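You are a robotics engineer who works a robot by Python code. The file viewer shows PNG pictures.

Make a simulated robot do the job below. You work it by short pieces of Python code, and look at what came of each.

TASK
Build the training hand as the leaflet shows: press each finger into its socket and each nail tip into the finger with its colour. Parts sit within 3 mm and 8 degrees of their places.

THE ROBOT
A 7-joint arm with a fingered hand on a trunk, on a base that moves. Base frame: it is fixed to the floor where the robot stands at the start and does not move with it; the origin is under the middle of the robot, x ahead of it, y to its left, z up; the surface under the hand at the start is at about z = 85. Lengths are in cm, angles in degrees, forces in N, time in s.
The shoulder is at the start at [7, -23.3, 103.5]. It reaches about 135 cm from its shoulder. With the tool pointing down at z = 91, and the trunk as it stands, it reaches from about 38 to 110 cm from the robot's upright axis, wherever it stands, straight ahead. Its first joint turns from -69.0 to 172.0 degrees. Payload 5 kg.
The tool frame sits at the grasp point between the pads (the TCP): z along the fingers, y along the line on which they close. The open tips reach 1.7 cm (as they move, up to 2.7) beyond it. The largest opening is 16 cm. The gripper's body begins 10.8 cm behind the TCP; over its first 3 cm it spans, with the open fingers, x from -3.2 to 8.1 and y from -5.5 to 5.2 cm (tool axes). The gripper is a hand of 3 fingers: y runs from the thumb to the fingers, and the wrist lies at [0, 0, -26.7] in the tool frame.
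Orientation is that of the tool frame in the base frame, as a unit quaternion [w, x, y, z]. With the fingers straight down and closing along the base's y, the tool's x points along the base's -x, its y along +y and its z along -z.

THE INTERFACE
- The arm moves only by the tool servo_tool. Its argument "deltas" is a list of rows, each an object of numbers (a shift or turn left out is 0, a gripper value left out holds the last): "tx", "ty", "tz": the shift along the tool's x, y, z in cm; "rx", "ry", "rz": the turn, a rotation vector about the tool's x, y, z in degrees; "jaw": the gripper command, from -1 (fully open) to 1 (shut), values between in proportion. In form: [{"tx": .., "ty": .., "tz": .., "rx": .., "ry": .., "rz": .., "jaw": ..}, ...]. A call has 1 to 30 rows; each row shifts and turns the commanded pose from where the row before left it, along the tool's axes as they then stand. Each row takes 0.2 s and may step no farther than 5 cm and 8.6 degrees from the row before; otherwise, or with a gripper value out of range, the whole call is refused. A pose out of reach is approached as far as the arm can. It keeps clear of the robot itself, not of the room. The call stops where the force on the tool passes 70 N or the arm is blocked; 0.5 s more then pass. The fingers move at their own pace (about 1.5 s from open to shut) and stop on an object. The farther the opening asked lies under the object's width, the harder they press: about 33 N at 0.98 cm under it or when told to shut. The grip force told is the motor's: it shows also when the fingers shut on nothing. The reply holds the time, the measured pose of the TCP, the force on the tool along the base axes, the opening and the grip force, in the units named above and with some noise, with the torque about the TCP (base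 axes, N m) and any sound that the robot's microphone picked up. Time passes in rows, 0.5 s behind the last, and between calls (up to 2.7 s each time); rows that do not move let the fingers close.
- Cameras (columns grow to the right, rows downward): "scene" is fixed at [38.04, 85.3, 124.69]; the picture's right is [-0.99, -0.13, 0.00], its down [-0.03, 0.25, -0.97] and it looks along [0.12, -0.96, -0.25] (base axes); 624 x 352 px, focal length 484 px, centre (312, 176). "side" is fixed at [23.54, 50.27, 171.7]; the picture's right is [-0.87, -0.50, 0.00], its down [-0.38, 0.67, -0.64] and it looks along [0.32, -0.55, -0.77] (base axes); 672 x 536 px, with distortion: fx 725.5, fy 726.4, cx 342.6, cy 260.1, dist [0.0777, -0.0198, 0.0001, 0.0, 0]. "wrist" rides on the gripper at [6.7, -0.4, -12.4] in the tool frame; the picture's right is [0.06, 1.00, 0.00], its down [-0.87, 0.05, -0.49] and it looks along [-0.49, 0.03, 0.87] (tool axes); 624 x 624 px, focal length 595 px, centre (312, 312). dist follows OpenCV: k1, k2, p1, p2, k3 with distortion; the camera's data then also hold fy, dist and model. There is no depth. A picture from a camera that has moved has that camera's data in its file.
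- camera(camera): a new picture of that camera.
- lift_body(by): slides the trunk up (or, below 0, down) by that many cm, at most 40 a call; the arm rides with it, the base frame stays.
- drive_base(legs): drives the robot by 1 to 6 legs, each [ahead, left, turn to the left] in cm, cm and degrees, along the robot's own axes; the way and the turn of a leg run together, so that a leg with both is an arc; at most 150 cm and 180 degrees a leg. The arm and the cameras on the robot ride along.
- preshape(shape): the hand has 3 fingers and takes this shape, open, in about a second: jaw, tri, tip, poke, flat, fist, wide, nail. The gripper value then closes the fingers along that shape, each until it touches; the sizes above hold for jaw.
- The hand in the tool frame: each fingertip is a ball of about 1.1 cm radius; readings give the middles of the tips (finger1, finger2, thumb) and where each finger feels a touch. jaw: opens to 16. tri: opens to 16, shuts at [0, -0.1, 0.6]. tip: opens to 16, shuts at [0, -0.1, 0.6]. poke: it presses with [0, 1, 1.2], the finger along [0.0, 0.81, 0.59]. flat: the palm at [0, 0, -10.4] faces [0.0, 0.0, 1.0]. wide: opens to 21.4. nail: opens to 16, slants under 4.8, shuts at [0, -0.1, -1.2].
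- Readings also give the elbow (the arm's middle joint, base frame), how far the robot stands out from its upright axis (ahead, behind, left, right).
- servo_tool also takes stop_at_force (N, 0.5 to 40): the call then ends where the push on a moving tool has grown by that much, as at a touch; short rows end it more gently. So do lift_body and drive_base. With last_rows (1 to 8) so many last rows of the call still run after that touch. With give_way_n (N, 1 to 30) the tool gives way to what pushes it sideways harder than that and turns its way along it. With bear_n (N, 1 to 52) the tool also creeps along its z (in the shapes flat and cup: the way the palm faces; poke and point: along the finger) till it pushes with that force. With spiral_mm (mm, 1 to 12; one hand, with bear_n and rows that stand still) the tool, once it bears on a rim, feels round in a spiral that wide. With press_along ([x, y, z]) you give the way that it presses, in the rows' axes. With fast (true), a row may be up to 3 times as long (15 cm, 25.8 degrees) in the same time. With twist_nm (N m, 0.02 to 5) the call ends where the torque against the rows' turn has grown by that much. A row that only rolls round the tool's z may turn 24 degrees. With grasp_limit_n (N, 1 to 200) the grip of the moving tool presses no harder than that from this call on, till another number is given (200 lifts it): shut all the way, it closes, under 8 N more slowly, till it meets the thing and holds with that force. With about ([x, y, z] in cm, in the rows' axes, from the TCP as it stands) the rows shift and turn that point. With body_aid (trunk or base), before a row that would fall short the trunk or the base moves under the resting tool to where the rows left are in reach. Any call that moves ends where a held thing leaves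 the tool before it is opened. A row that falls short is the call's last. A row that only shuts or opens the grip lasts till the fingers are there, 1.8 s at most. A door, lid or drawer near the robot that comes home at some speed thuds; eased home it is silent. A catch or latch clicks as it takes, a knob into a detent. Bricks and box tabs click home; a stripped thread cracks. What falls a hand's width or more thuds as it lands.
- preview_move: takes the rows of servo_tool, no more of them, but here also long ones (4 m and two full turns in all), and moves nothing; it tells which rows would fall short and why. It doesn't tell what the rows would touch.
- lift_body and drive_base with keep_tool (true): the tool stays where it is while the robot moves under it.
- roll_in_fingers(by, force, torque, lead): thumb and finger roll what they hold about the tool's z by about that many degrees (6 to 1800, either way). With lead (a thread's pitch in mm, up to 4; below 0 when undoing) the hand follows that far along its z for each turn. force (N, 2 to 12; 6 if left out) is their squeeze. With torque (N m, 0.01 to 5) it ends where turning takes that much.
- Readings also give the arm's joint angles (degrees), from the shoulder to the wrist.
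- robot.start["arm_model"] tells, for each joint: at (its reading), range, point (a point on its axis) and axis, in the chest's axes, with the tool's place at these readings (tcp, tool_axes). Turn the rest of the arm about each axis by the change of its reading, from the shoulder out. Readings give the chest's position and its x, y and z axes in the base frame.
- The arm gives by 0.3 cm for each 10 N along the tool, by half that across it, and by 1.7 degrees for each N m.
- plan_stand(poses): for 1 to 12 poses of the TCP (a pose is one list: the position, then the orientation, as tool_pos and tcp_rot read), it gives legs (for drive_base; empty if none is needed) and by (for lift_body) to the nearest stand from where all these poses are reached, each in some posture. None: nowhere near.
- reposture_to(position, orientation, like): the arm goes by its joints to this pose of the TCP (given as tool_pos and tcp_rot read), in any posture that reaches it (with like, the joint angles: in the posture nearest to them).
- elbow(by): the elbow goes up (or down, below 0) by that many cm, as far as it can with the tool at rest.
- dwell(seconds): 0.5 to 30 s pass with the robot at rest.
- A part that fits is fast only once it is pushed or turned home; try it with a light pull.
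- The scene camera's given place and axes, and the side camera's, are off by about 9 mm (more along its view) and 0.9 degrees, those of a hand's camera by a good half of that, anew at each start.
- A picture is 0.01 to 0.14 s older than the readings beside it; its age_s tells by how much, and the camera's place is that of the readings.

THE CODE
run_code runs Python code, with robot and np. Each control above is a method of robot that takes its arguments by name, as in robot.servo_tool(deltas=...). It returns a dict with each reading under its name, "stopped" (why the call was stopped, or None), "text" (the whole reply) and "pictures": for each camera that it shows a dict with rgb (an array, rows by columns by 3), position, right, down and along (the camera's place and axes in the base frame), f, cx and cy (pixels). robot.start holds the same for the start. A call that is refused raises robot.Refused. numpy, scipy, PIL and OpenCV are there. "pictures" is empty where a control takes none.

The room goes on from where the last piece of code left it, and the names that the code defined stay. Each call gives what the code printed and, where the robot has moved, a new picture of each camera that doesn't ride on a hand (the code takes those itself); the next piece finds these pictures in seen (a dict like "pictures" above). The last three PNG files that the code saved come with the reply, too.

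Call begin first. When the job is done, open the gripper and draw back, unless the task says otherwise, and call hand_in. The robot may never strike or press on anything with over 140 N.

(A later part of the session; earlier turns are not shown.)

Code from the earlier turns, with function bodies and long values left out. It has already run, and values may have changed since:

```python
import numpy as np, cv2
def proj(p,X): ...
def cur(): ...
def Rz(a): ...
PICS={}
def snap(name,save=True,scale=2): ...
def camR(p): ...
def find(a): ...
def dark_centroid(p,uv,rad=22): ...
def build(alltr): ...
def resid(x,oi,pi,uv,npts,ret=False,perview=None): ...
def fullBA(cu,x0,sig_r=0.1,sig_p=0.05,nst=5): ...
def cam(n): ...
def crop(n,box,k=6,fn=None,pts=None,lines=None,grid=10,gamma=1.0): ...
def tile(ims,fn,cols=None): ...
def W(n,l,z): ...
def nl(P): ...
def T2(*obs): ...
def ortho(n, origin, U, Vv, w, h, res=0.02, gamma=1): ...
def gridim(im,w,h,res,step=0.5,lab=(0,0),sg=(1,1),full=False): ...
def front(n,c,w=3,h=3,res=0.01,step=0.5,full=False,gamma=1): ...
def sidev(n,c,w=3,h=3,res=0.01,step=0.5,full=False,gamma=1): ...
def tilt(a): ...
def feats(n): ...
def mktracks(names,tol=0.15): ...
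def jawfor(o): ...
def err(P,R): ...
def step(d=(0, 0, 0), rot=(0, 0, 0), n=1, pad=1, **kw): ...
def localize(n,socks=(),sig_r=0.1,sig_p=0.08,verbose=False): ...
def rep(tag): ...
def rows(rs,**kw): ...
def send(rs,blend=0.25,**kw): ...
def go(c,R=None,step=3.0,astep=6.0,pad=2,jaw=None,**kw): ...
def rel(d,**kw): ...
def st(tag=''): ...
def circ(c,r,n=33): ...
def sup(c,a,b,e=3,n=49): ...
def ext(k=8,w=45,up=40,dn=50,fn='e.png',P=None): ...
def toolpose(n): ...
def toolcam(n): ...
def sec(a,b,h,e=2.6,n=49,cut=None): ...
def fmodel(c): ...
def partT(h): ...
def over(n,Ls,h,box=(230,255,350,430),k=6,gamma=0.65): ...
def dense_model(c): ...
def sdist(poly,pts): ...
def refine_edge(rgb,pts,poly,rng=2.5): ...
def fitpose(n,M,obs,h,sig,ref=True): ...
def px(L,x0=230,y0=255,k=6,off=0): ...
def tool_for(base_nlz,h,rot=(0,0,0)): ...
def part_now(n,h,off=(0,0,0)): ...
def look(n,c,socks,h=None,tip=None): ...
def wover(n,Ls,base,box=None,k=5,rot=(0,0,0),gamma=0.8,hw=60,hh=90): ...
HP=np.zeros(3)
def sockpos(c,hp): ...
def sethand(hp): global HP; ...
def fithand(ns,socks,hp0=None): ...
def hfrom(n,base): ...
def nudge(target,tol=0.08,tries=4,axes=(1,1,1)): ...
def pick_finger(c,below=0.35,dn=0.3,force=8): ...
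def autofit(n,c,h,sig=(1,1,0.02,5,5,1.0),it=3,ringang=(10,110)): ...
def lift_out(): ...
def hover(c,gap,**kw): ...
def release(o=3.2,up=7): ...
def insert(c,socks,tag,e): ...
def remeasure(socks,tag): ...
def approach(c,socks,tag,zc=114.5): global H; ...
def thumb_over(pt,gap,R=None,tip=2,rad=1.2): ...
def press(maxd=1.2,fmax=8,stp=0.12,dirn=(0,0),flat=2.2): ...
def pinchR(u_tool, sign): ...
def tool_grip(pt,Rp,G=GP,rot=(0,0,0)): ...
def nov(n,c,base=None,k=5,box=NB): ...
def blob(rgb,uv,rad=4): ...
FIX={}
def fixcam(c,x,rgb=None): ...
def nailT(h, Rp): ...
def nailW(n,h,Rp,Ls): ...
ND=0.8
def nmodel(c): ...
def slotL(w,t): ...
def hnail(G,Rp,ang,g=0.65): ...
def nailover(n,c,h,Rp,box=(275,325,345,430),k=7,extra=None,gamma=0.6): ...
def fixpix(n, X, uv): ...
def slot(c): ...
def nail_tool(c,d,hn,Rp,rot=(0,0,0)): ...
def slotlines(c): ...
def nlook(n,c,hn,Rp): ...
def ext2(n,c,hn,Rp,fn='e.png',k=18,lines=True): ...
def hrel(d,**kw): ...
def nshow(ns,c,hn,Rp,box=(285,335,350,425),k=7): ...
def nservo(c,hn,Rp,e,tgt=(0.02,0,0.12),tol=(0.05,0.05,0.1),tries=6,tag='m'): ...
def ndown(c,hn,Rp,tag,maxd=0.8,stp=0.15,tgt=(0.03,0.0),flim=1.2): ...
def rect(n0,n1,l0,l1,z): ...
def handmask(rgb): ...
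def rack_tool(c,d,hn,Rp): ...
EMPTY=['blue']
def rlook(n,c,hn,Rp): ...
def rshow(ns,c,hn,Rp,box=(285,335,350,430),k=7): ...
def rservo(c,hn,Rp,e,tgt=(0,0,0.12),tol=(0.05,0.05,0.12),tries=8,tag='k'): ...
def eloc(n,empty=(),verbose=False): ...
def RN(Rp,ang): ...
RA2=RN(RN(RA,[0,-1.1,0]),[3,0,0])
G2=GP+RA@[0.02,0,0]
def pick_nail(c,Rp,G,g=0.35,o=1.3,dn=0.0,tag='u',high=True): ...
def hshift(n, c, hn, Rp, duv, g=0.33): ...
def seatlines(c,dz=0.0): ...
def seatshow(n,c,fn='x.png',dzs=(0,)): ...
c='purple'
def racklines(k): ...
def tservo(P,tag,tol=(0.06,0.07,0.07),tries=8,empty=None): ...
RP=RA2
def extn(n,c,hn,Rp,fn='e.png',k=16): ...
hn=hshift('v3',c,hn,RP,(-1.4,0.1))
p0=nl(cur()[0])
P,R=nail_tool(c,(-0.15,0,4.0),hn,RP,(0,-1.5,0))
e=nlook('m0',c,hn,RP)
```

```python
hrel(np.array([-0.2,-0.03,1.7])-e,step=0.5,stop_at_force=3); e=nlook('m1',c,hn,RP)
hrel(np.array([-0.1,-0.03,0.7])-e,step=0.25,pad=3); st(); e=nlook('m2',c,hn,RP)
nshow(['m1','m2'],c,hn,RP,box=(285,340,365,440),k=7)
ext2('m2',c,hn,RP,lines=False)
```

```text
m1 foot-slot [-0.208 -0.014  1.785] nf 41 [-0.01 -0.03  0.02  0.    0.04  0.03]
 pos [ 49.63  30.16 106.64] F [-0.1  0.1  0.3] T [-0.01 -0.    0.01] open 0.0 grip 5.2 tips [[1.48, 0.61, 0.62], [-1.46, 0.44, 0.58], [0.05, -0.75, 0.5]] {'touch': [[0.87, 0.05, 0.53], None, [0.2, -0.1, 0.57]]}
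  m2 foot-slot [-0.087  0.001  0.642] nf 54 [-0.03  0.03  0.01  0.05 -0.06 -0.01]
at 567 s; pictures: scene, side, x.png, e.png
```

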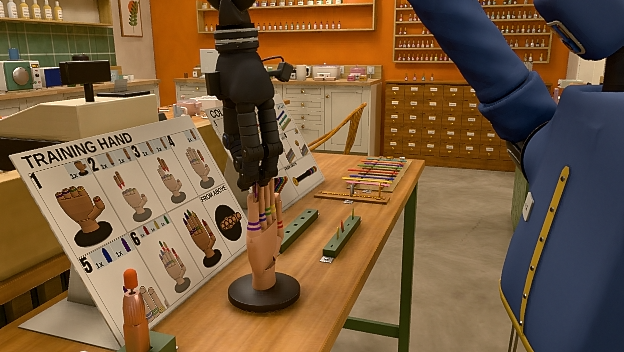

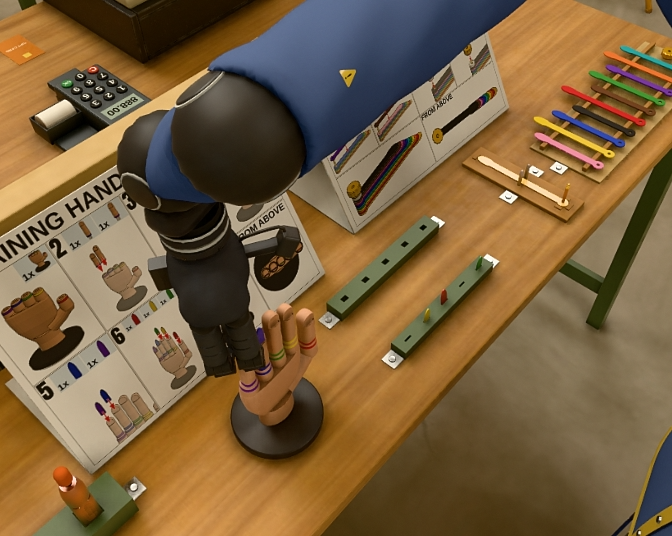

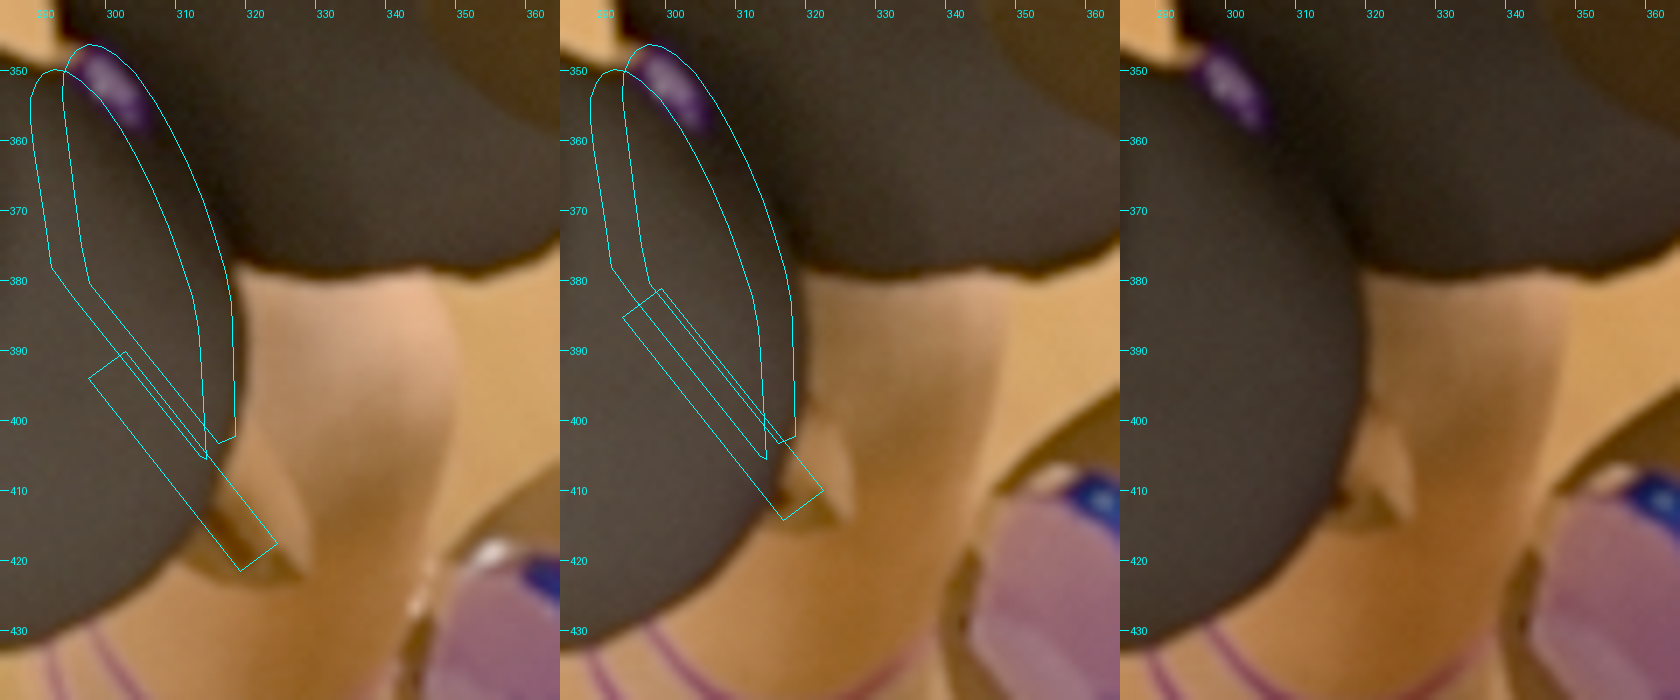

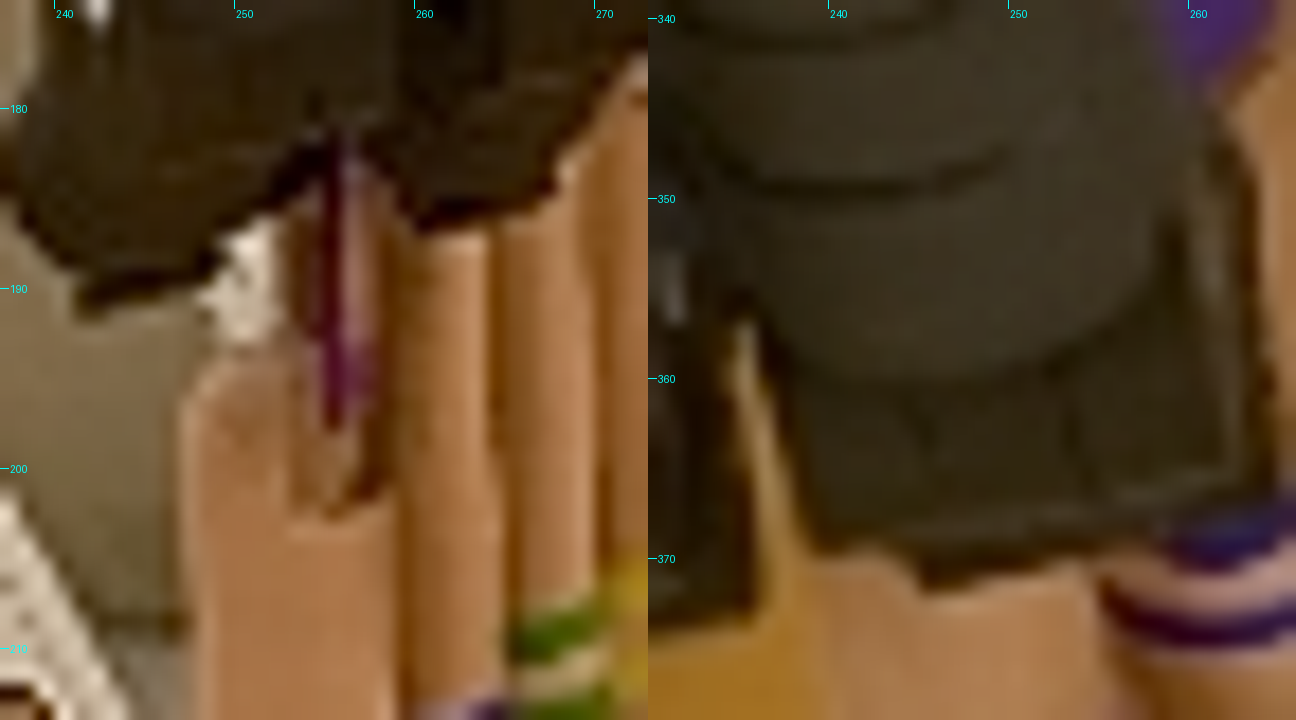

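```python
e=nservo(c,hn,RP,e,tgt=(0.04,-0.03,0.15),tag='m3'); send([{},{},{}]); st()
nshow(['m3'],c,hn,RP,box=(295,365,345,425),k=12)
ext2('m3',c,hn,RP,lines=False)
```

```text
m3 foot-slot [ 0.067 -0.121  0.257] nf 59 [-0.01  0.07  0.03  0.08 -0.1   0.02]
  m3 foot-slot [-0.058 -0.077  0.257] nf 56 [0.07 0.02 0.08 0.05 0.04 0.04]
  m3 foot-slot [0.007 0.027 0.14 ] nf 48 [ 0.02  0.09 -0.02  0.1  -0.03 -0.03]
  m3 foot-slot [0.022 0.03  0.075] nf 52 [-0.06  0.03 -0.05  0.02 -0.06  0.04]
  m3 foot-slot [ 0.007 -0.047  0.169] nf 51 [-0.   -0.   -0.01  0.06  0.02  0.01]
 pos [ 49.67  30.12 106.23] F [-0.3 -0.3  0.4] T [-0.04  0.01 -0.02] open 0.0 grip 5.2 tips [[1.48, 0.61, 0.62], [-1.46, 0.44, 0.58], [0.05, -0.75, 0.5]] {'touch': [[0.9, 0.04, 0.51], None, [0.24, -0.13, 0.52]]}
at 571 s; pictures: scene, side, x.png, e.png
```

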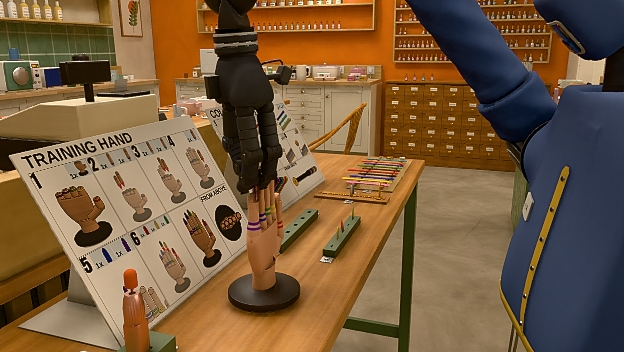

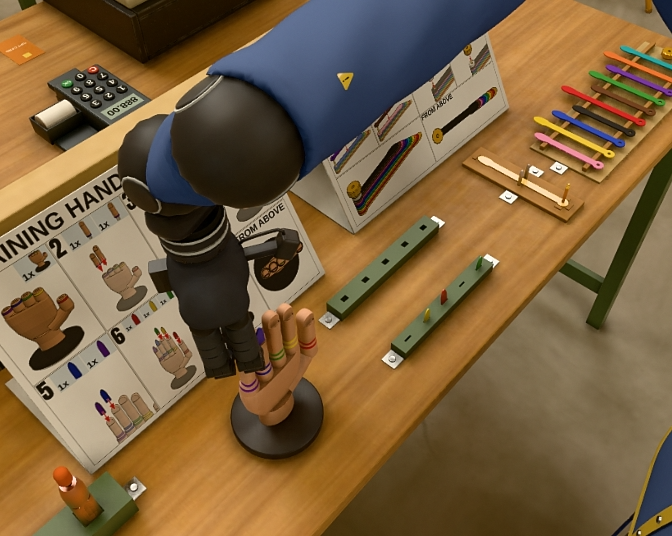

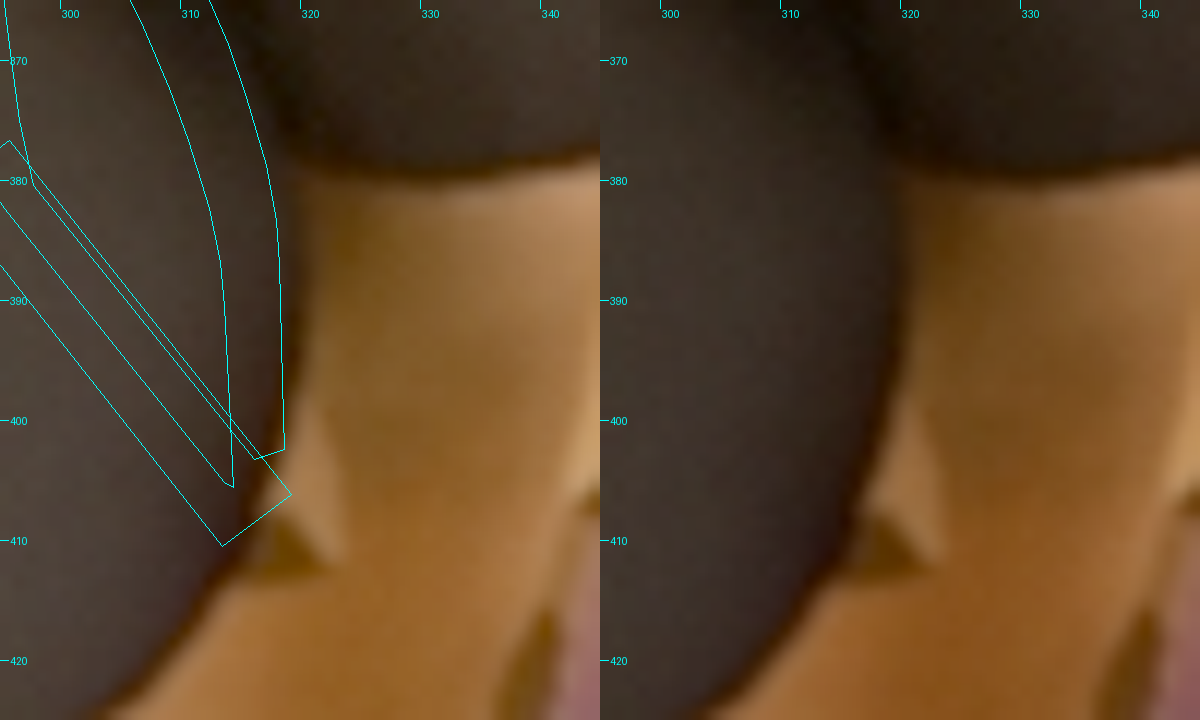

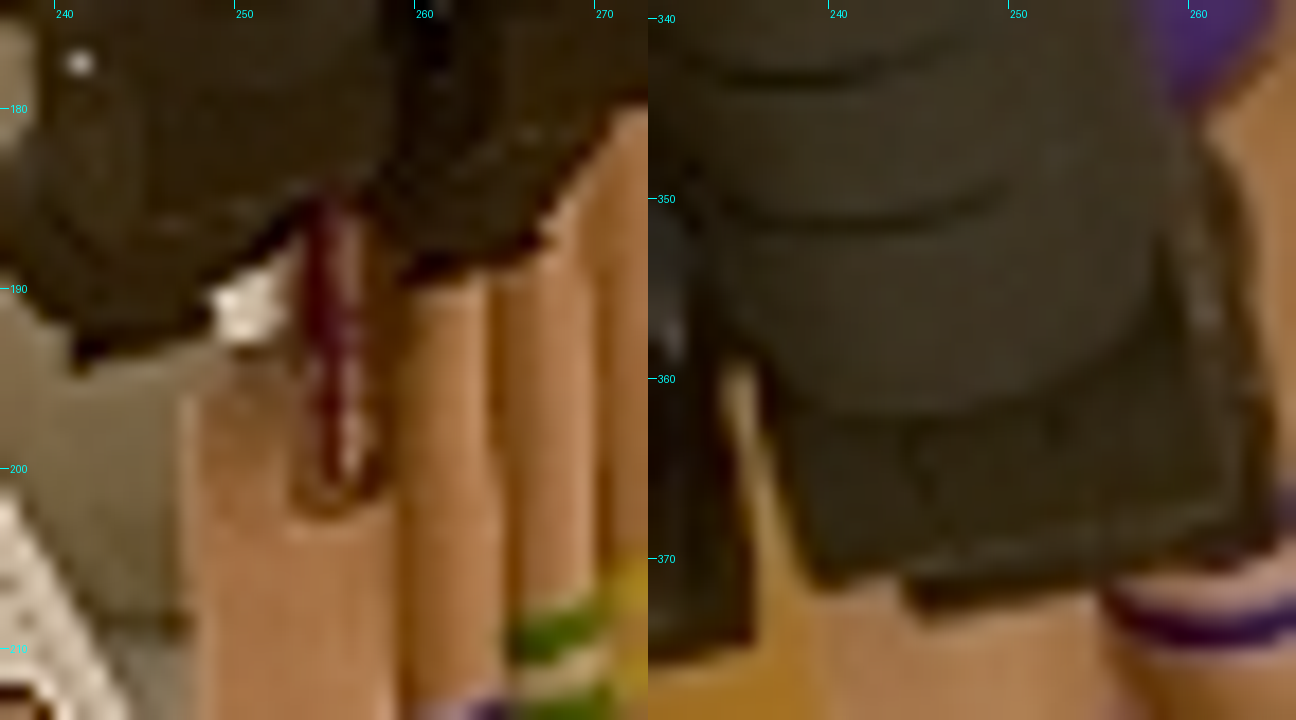

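```python
ns,e=ndown(c,hn,RP,'d',maxd=0.48,stp=0.12,tgt=(0.03,-0.03))
nshow(ns,c,hn,RP,box=(285,340,335,420),k=8)
ext2(ns[-1],c,hn,RP,lines=False)
```

```text
pos [ 49.79  30.07 105.99] F [-0.5  0.2  0.2] T [ 0.01 -0.02  0.01] open 0.0 grip 4.9 tips [[1.48, 0.61, 0.62], [-1.46, 0.44, 0.58], [0.05, -0.75, 0.5]] {'touch': [[0.87, 0.01, 0.58], None, [0.21, -0.07, 0.49]]}
  d0 foot-slot [ 0.123 -0.012  0.061] nf 56 [-0.05  0.05  0.   -0.03 -0.09 -0.01]
 pos [ 49.79  30.12 105.9 ] F [ 0.2  0.1 -0.2] T [-0.04 -0.02  0.01] open 0.0 grip 4.8 tips [[1.48, 0.61, 0.62], [-1.46, 0.44, 0.58], [0.05, -0.75, 0.5]] {'touch': [[0.94, -0.08, 0.58], None, [0.17, -0.1, 0.54]]}
  d1 foot-slot [ 0.046 -0.079 -0.09 ] nf 47 [ 0.03  0.03  0.09  0.05  0.   -0.09]
 pos [ 49.72  30.07 105.88] F [-0.   0.2 -0.2] T [ 0.01  0.   -0.01] open 0.0 grip 5.3 tips [[1.48, 0.61, 0.62], [-1.46, 0.44, 0.58], [0.05, -0.75, 0.5]] {'touch': [[0.85, -0.01, 0.55], None, [0.18, -0.14, 0.45]]}
  d2 foot-slot [ 0.063 -0.016 -0.179] nf 59 [ 0.03 -0.05 -0.05 -0.03  0.07  0.08]
 pos [ 49.78  30.06 105.71] F [-0.1  0.1  0.8] T [-0.01  0.03 -0.01] open 0.0 grip 5.2 tips [[1.48, 0.61, 0.62], [-1.46, 0.44, 0.58], [0.05, -0.75, 0.5]] {'touch': [[0.94, 0.04, 0.61], None, [0.18, -0.06, 0.46]]}
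  d3 foot-slot [ 0.062 -0.01  -0.295] nf 57 [-0.    0.04  0.01  0.01 -0.05  0.12]
at 576 s; pictures: scene, side, x.png, e.png
```

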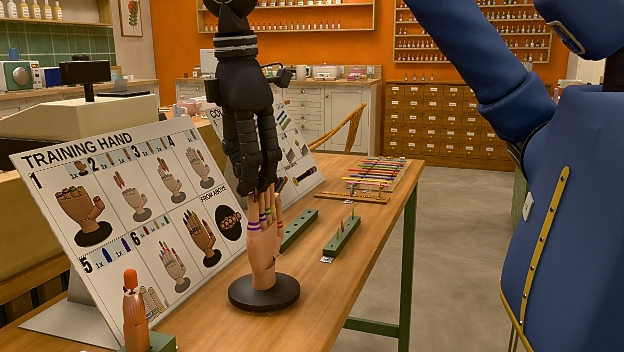

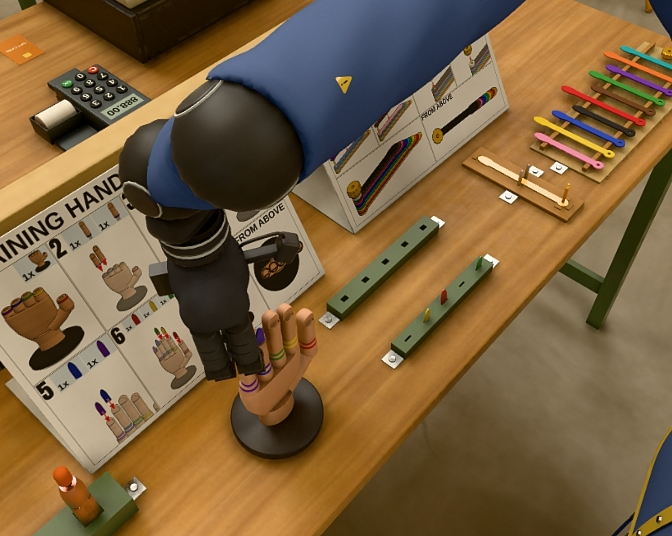

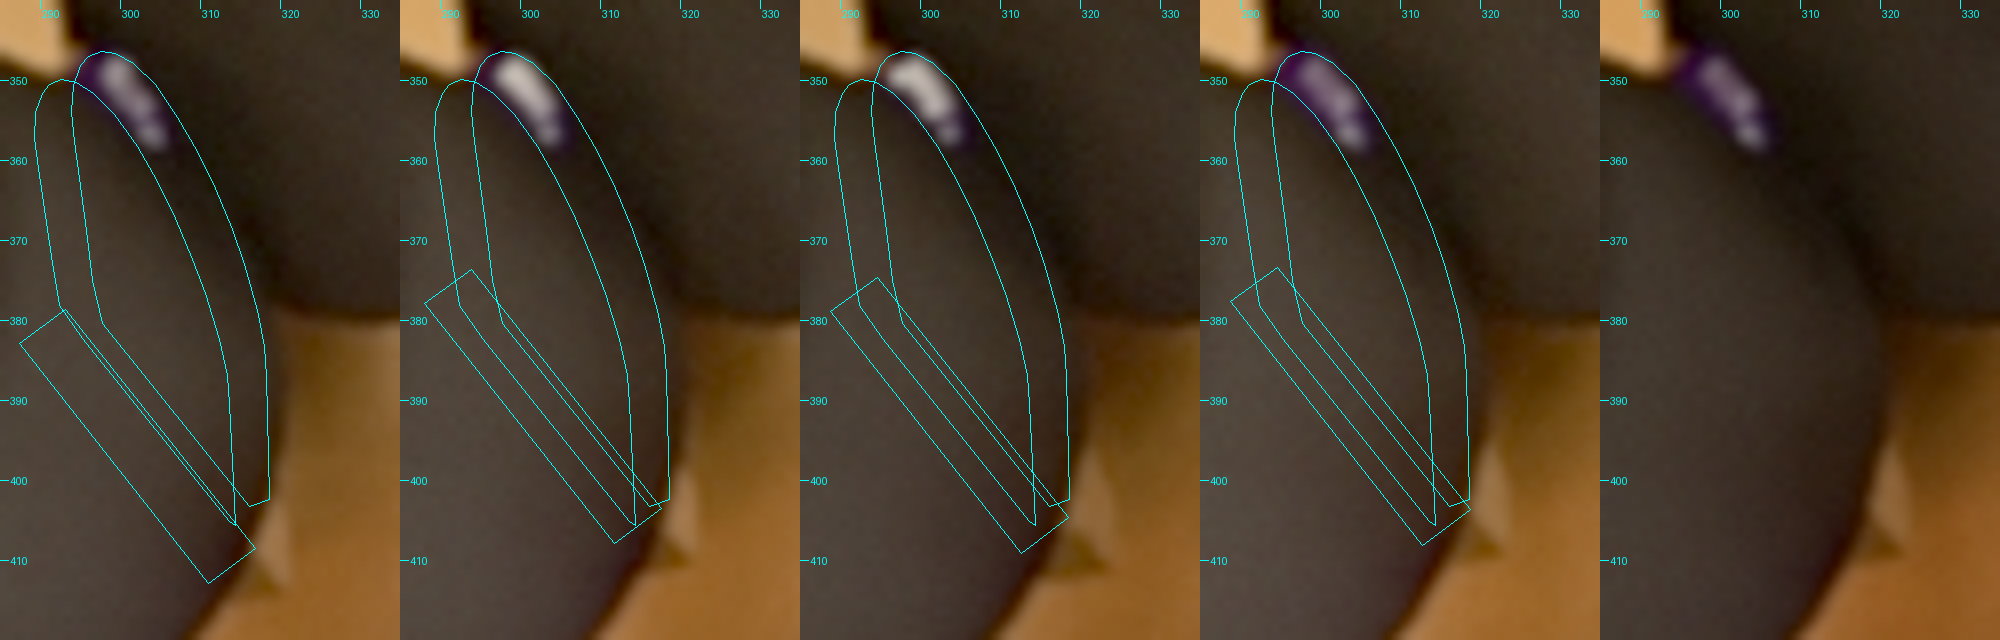

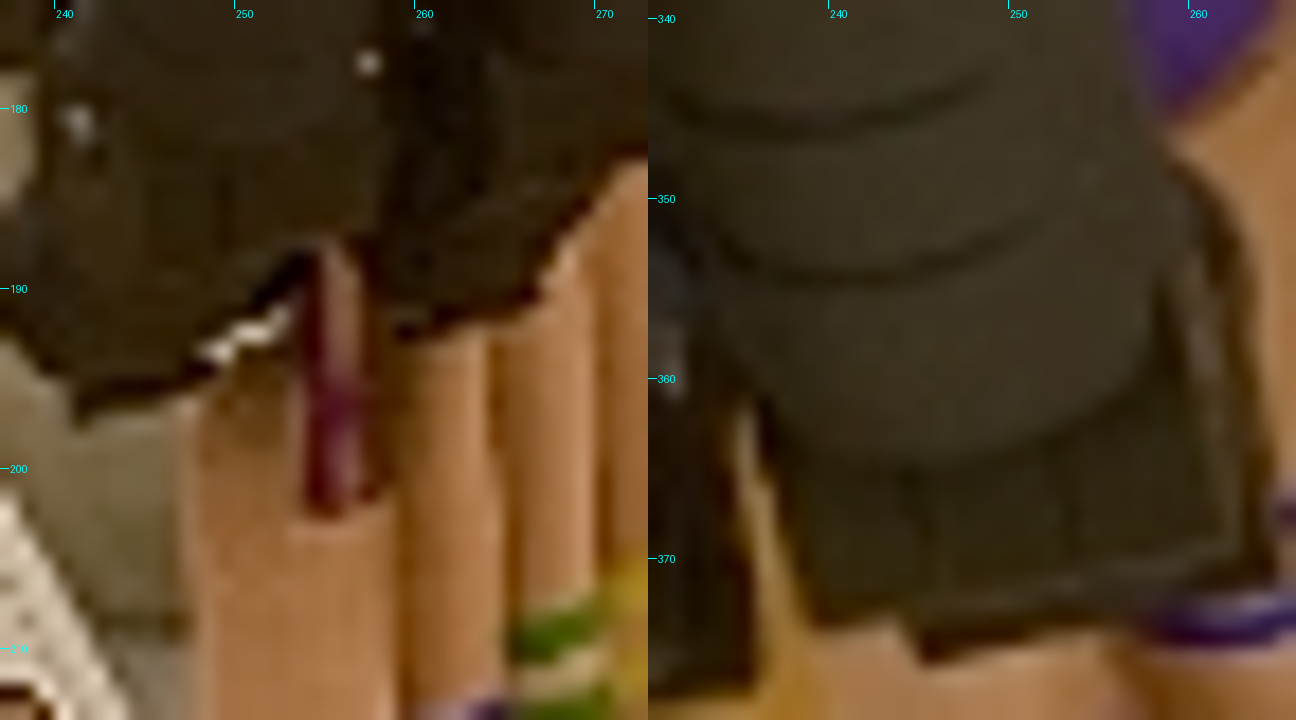

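```python
hrel((-0.03,0,-0.09),pad=5); st(); e=nlook('d4',c,hn,RP)
nshow(['d3','d4'],c,hn,RP,box=(280,335,380,435),k=6)
ext2('d4',c,hn,RP,lines=False)
```

```text
pos [ 49.61  30.01 105.67] F [-0.   0.2  0.3] T [-0.04 -0.01 -0.02] open 0.0 grip 4.8 tips [[1.48, 0.61, 0.62], [-1.46, 0.44, 0.58], [0.05, -0.75, 0.5]] {'touch': [[0.98, 0.06, 0.56], None, [0.21, -0.05, 0.52]]}
  d4 foot-slot [-0.025 -0.065 -0.359] nf 51 [-0.03 -0.05  0.02 -0.    0.08  0.  ]
at 577 s; pictures: scene, side, x.png, e.png
```

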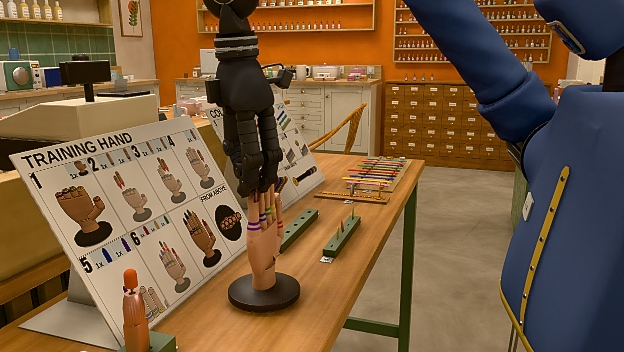

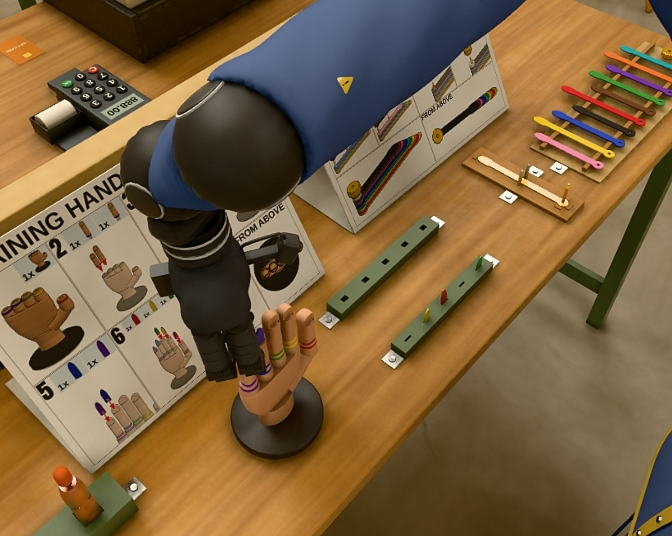

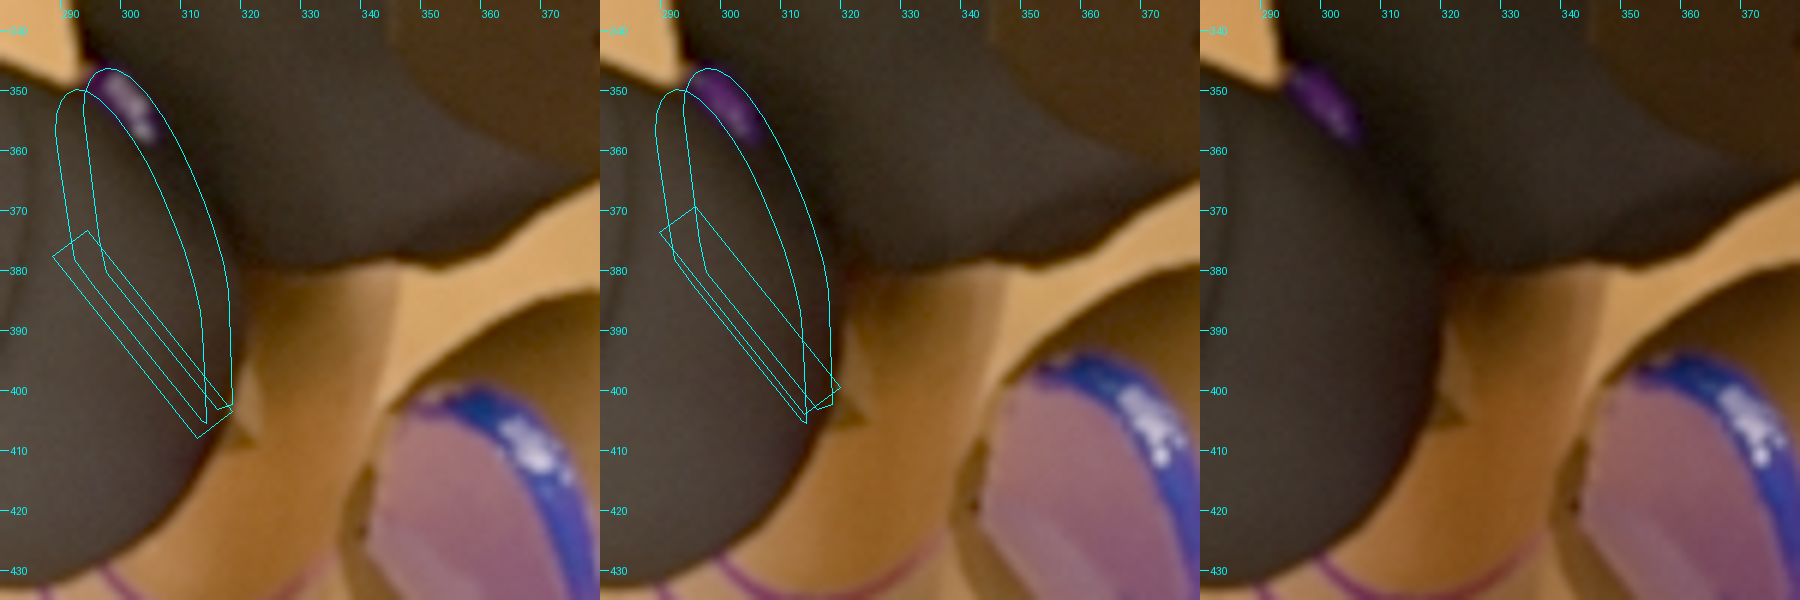

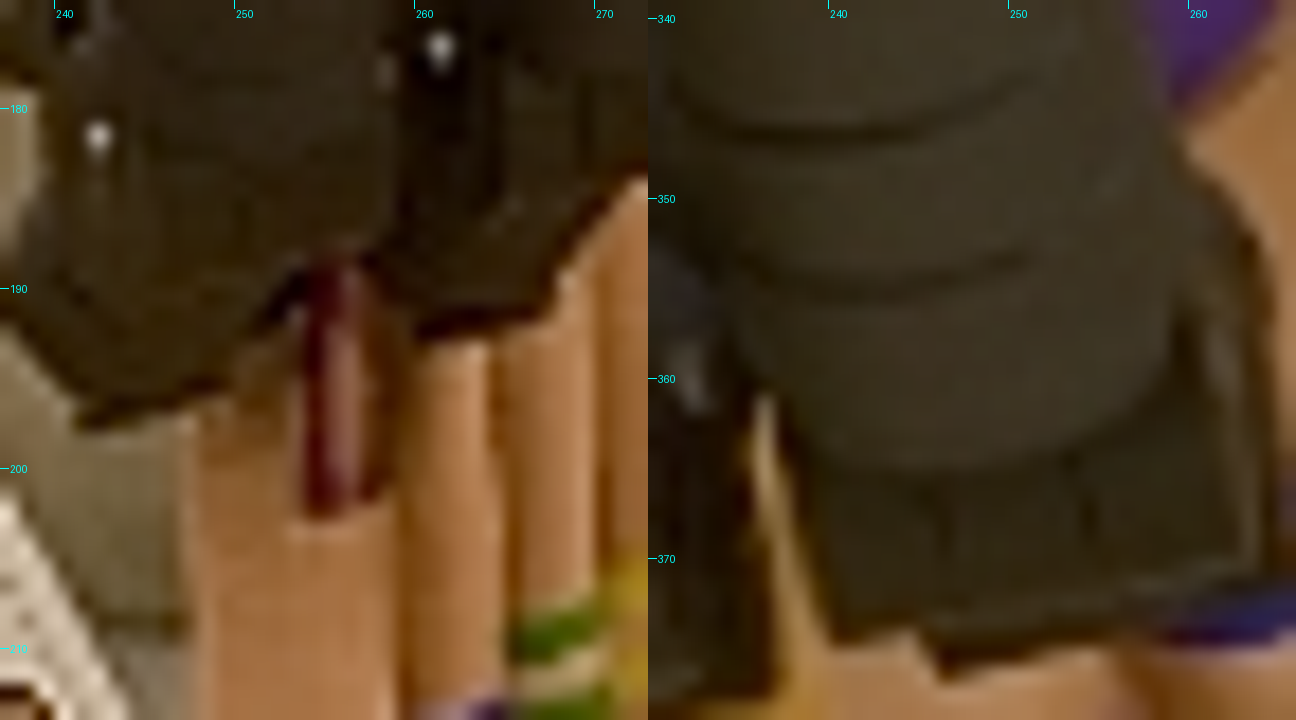

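```python
hrel((0.02,0.05,-0.04),pad=4); st(); e=nlook('d4',c,hn,RP)
send([{'jaw':jawfor(0.36)},{},{},{}]); st(); e=nlook('d5',c,hn,RP)
nshow(['d4','d5'],c,hn,RP,box=(275,330,385,430),k=6)
ext2('d5',c,hn,RP,lines=False)
```

```text
pos [ 49.7   30.17 105.61] F [-0.1  0.3 -0.4] T [ 0.02  0.   -0.02] open 0.0 grip 4.8 tips [[1.48, 0.61, 0.62], [-1.46, 0.44, 0.58], [0.05, -0.75, 0.5]] {'touch': [[0.87, 0.06, 0.52], None, [0.21, -0.04, 0.42]]}
  d4 foot-slot [ 0.023 -0.001 -0.416] nf 54 [-0.02  0.03  0.04 -0.01 -0.04 -0.06]
 pos [ 49.69  30.17 105.62] F [ 0.1 -0.   0. ] T [ 0.02 -0.01  0.02] open 0.37 grip 0.2 tips [[1.5, 1.16, 0.6], [-1.55, 1.24, 0.61], [0.01, -1.41, 0.46]] {}
  d5 foot-slot [ 0.023 -0.008 -0.399] nf 62 [-0.04  0.01  0.04  0.01 -0.05 -0.05]
at 580 s; pictures: scene, side, x.png, e.png
```

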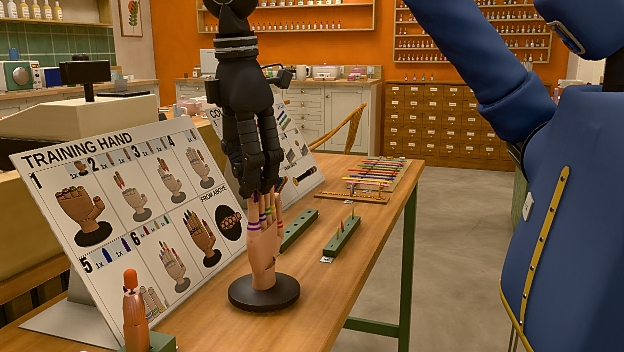

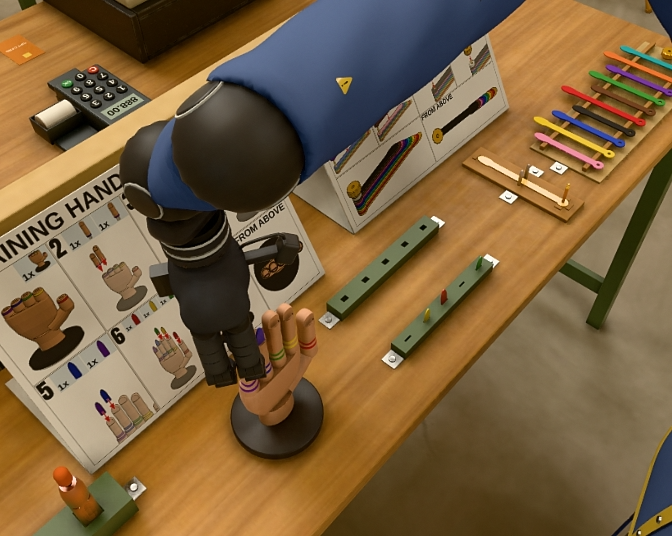

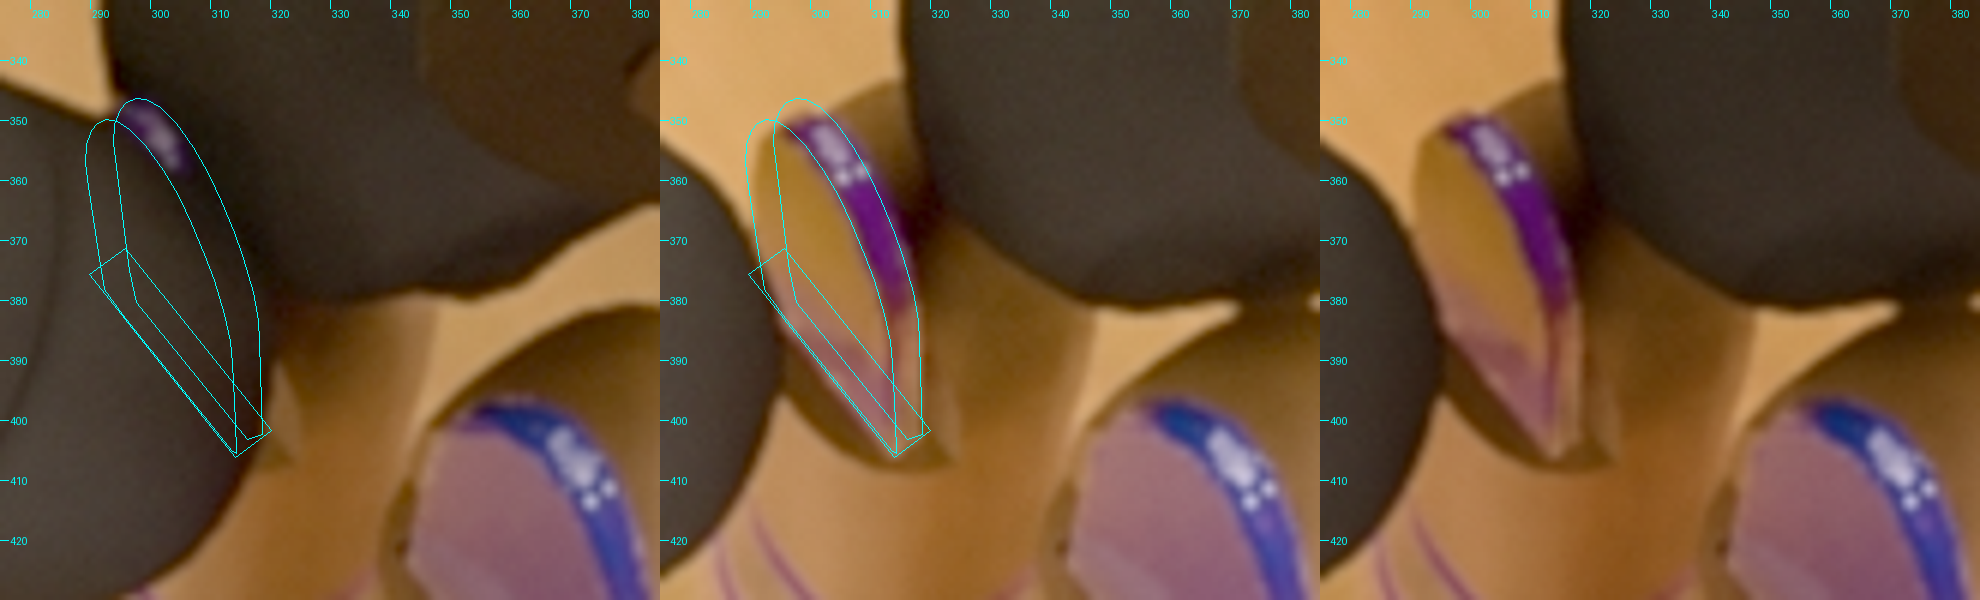

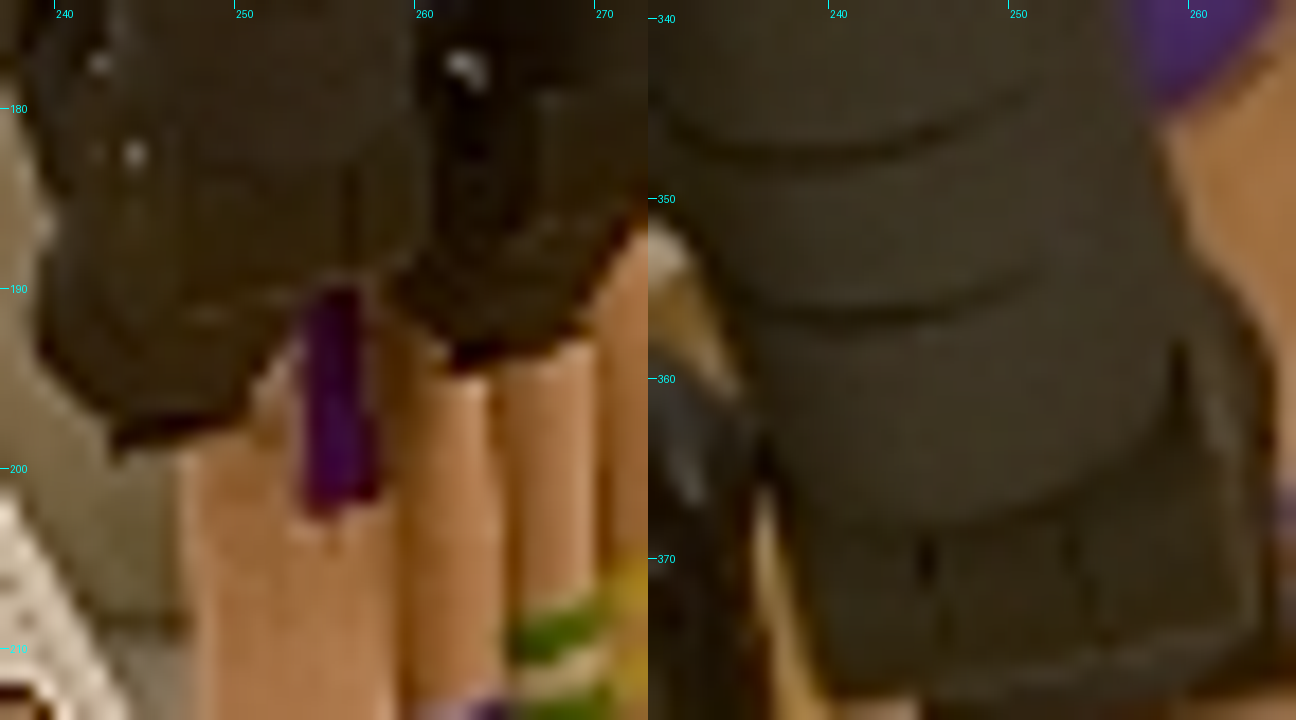

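```python
rel((0,0.03,2.2),step=0.4,stop_at_force=3); rel((0,0,4.0),step=1.0,pad=2); st()
snap('w0',False); print(localize('w0')); seatshow('w0',c,'s.png')
def over_nail(c,dn=-0.1,dl=0.0):
    send([{'jaw':jawfor(5.0)},{},{},{}])
    top=slot(c)+Rz(HP[2])@[dn,dl,2.5]
    P,R=thumb_over(top,2.5)
    go([P[0],P[1],max(P[2],nl(cur()[0])[2])],R,step=1.5); go(P,R,step=1.0)
    P,R=thumb_over(top,0.5); go(P,R,step=0.5,stop_at_force=3)
    for i in range(4):
        snap('w1',False); k=localize('w1'); e=nl(toolpose('w1')[0])-P; print('err',np.round(e,2),k and k[1])
        if (np.abs(e)<[0.08,0.08,0.15]).all() or i==3: break
        rel(-0.7*e)
    st()
over_nail(c,-0.1); seatshow('w1',c)
```

```text
pos [ 49.65  30.07 111.77] F [-0.  -0.4  0. ] T [0.01 0.03 0.01] open 0.37 grip 0.0 tips [[1.5, 1.16, 0.6], [-1.55, 1.24, 0.61], [0.01, -1.41, 0.46]] {}
(array([ 54.86568137,  19.02122126, 111.80290149]), 38)
err [0.02 0.07 0.05] 38
 pos [ 45.47  29.64 107.43] F [ 0.1 -0.   0.2] T [ 0.03 -0.03  0.  ] open 4.95 grip 0.1 tips [[1.53, 3.5, 0.6], [-1.56, 3.54, 0.63], [0.02, -3.73, 0.51]] {}
at 589 s; pictures: scene, side, s.png, x.png
```

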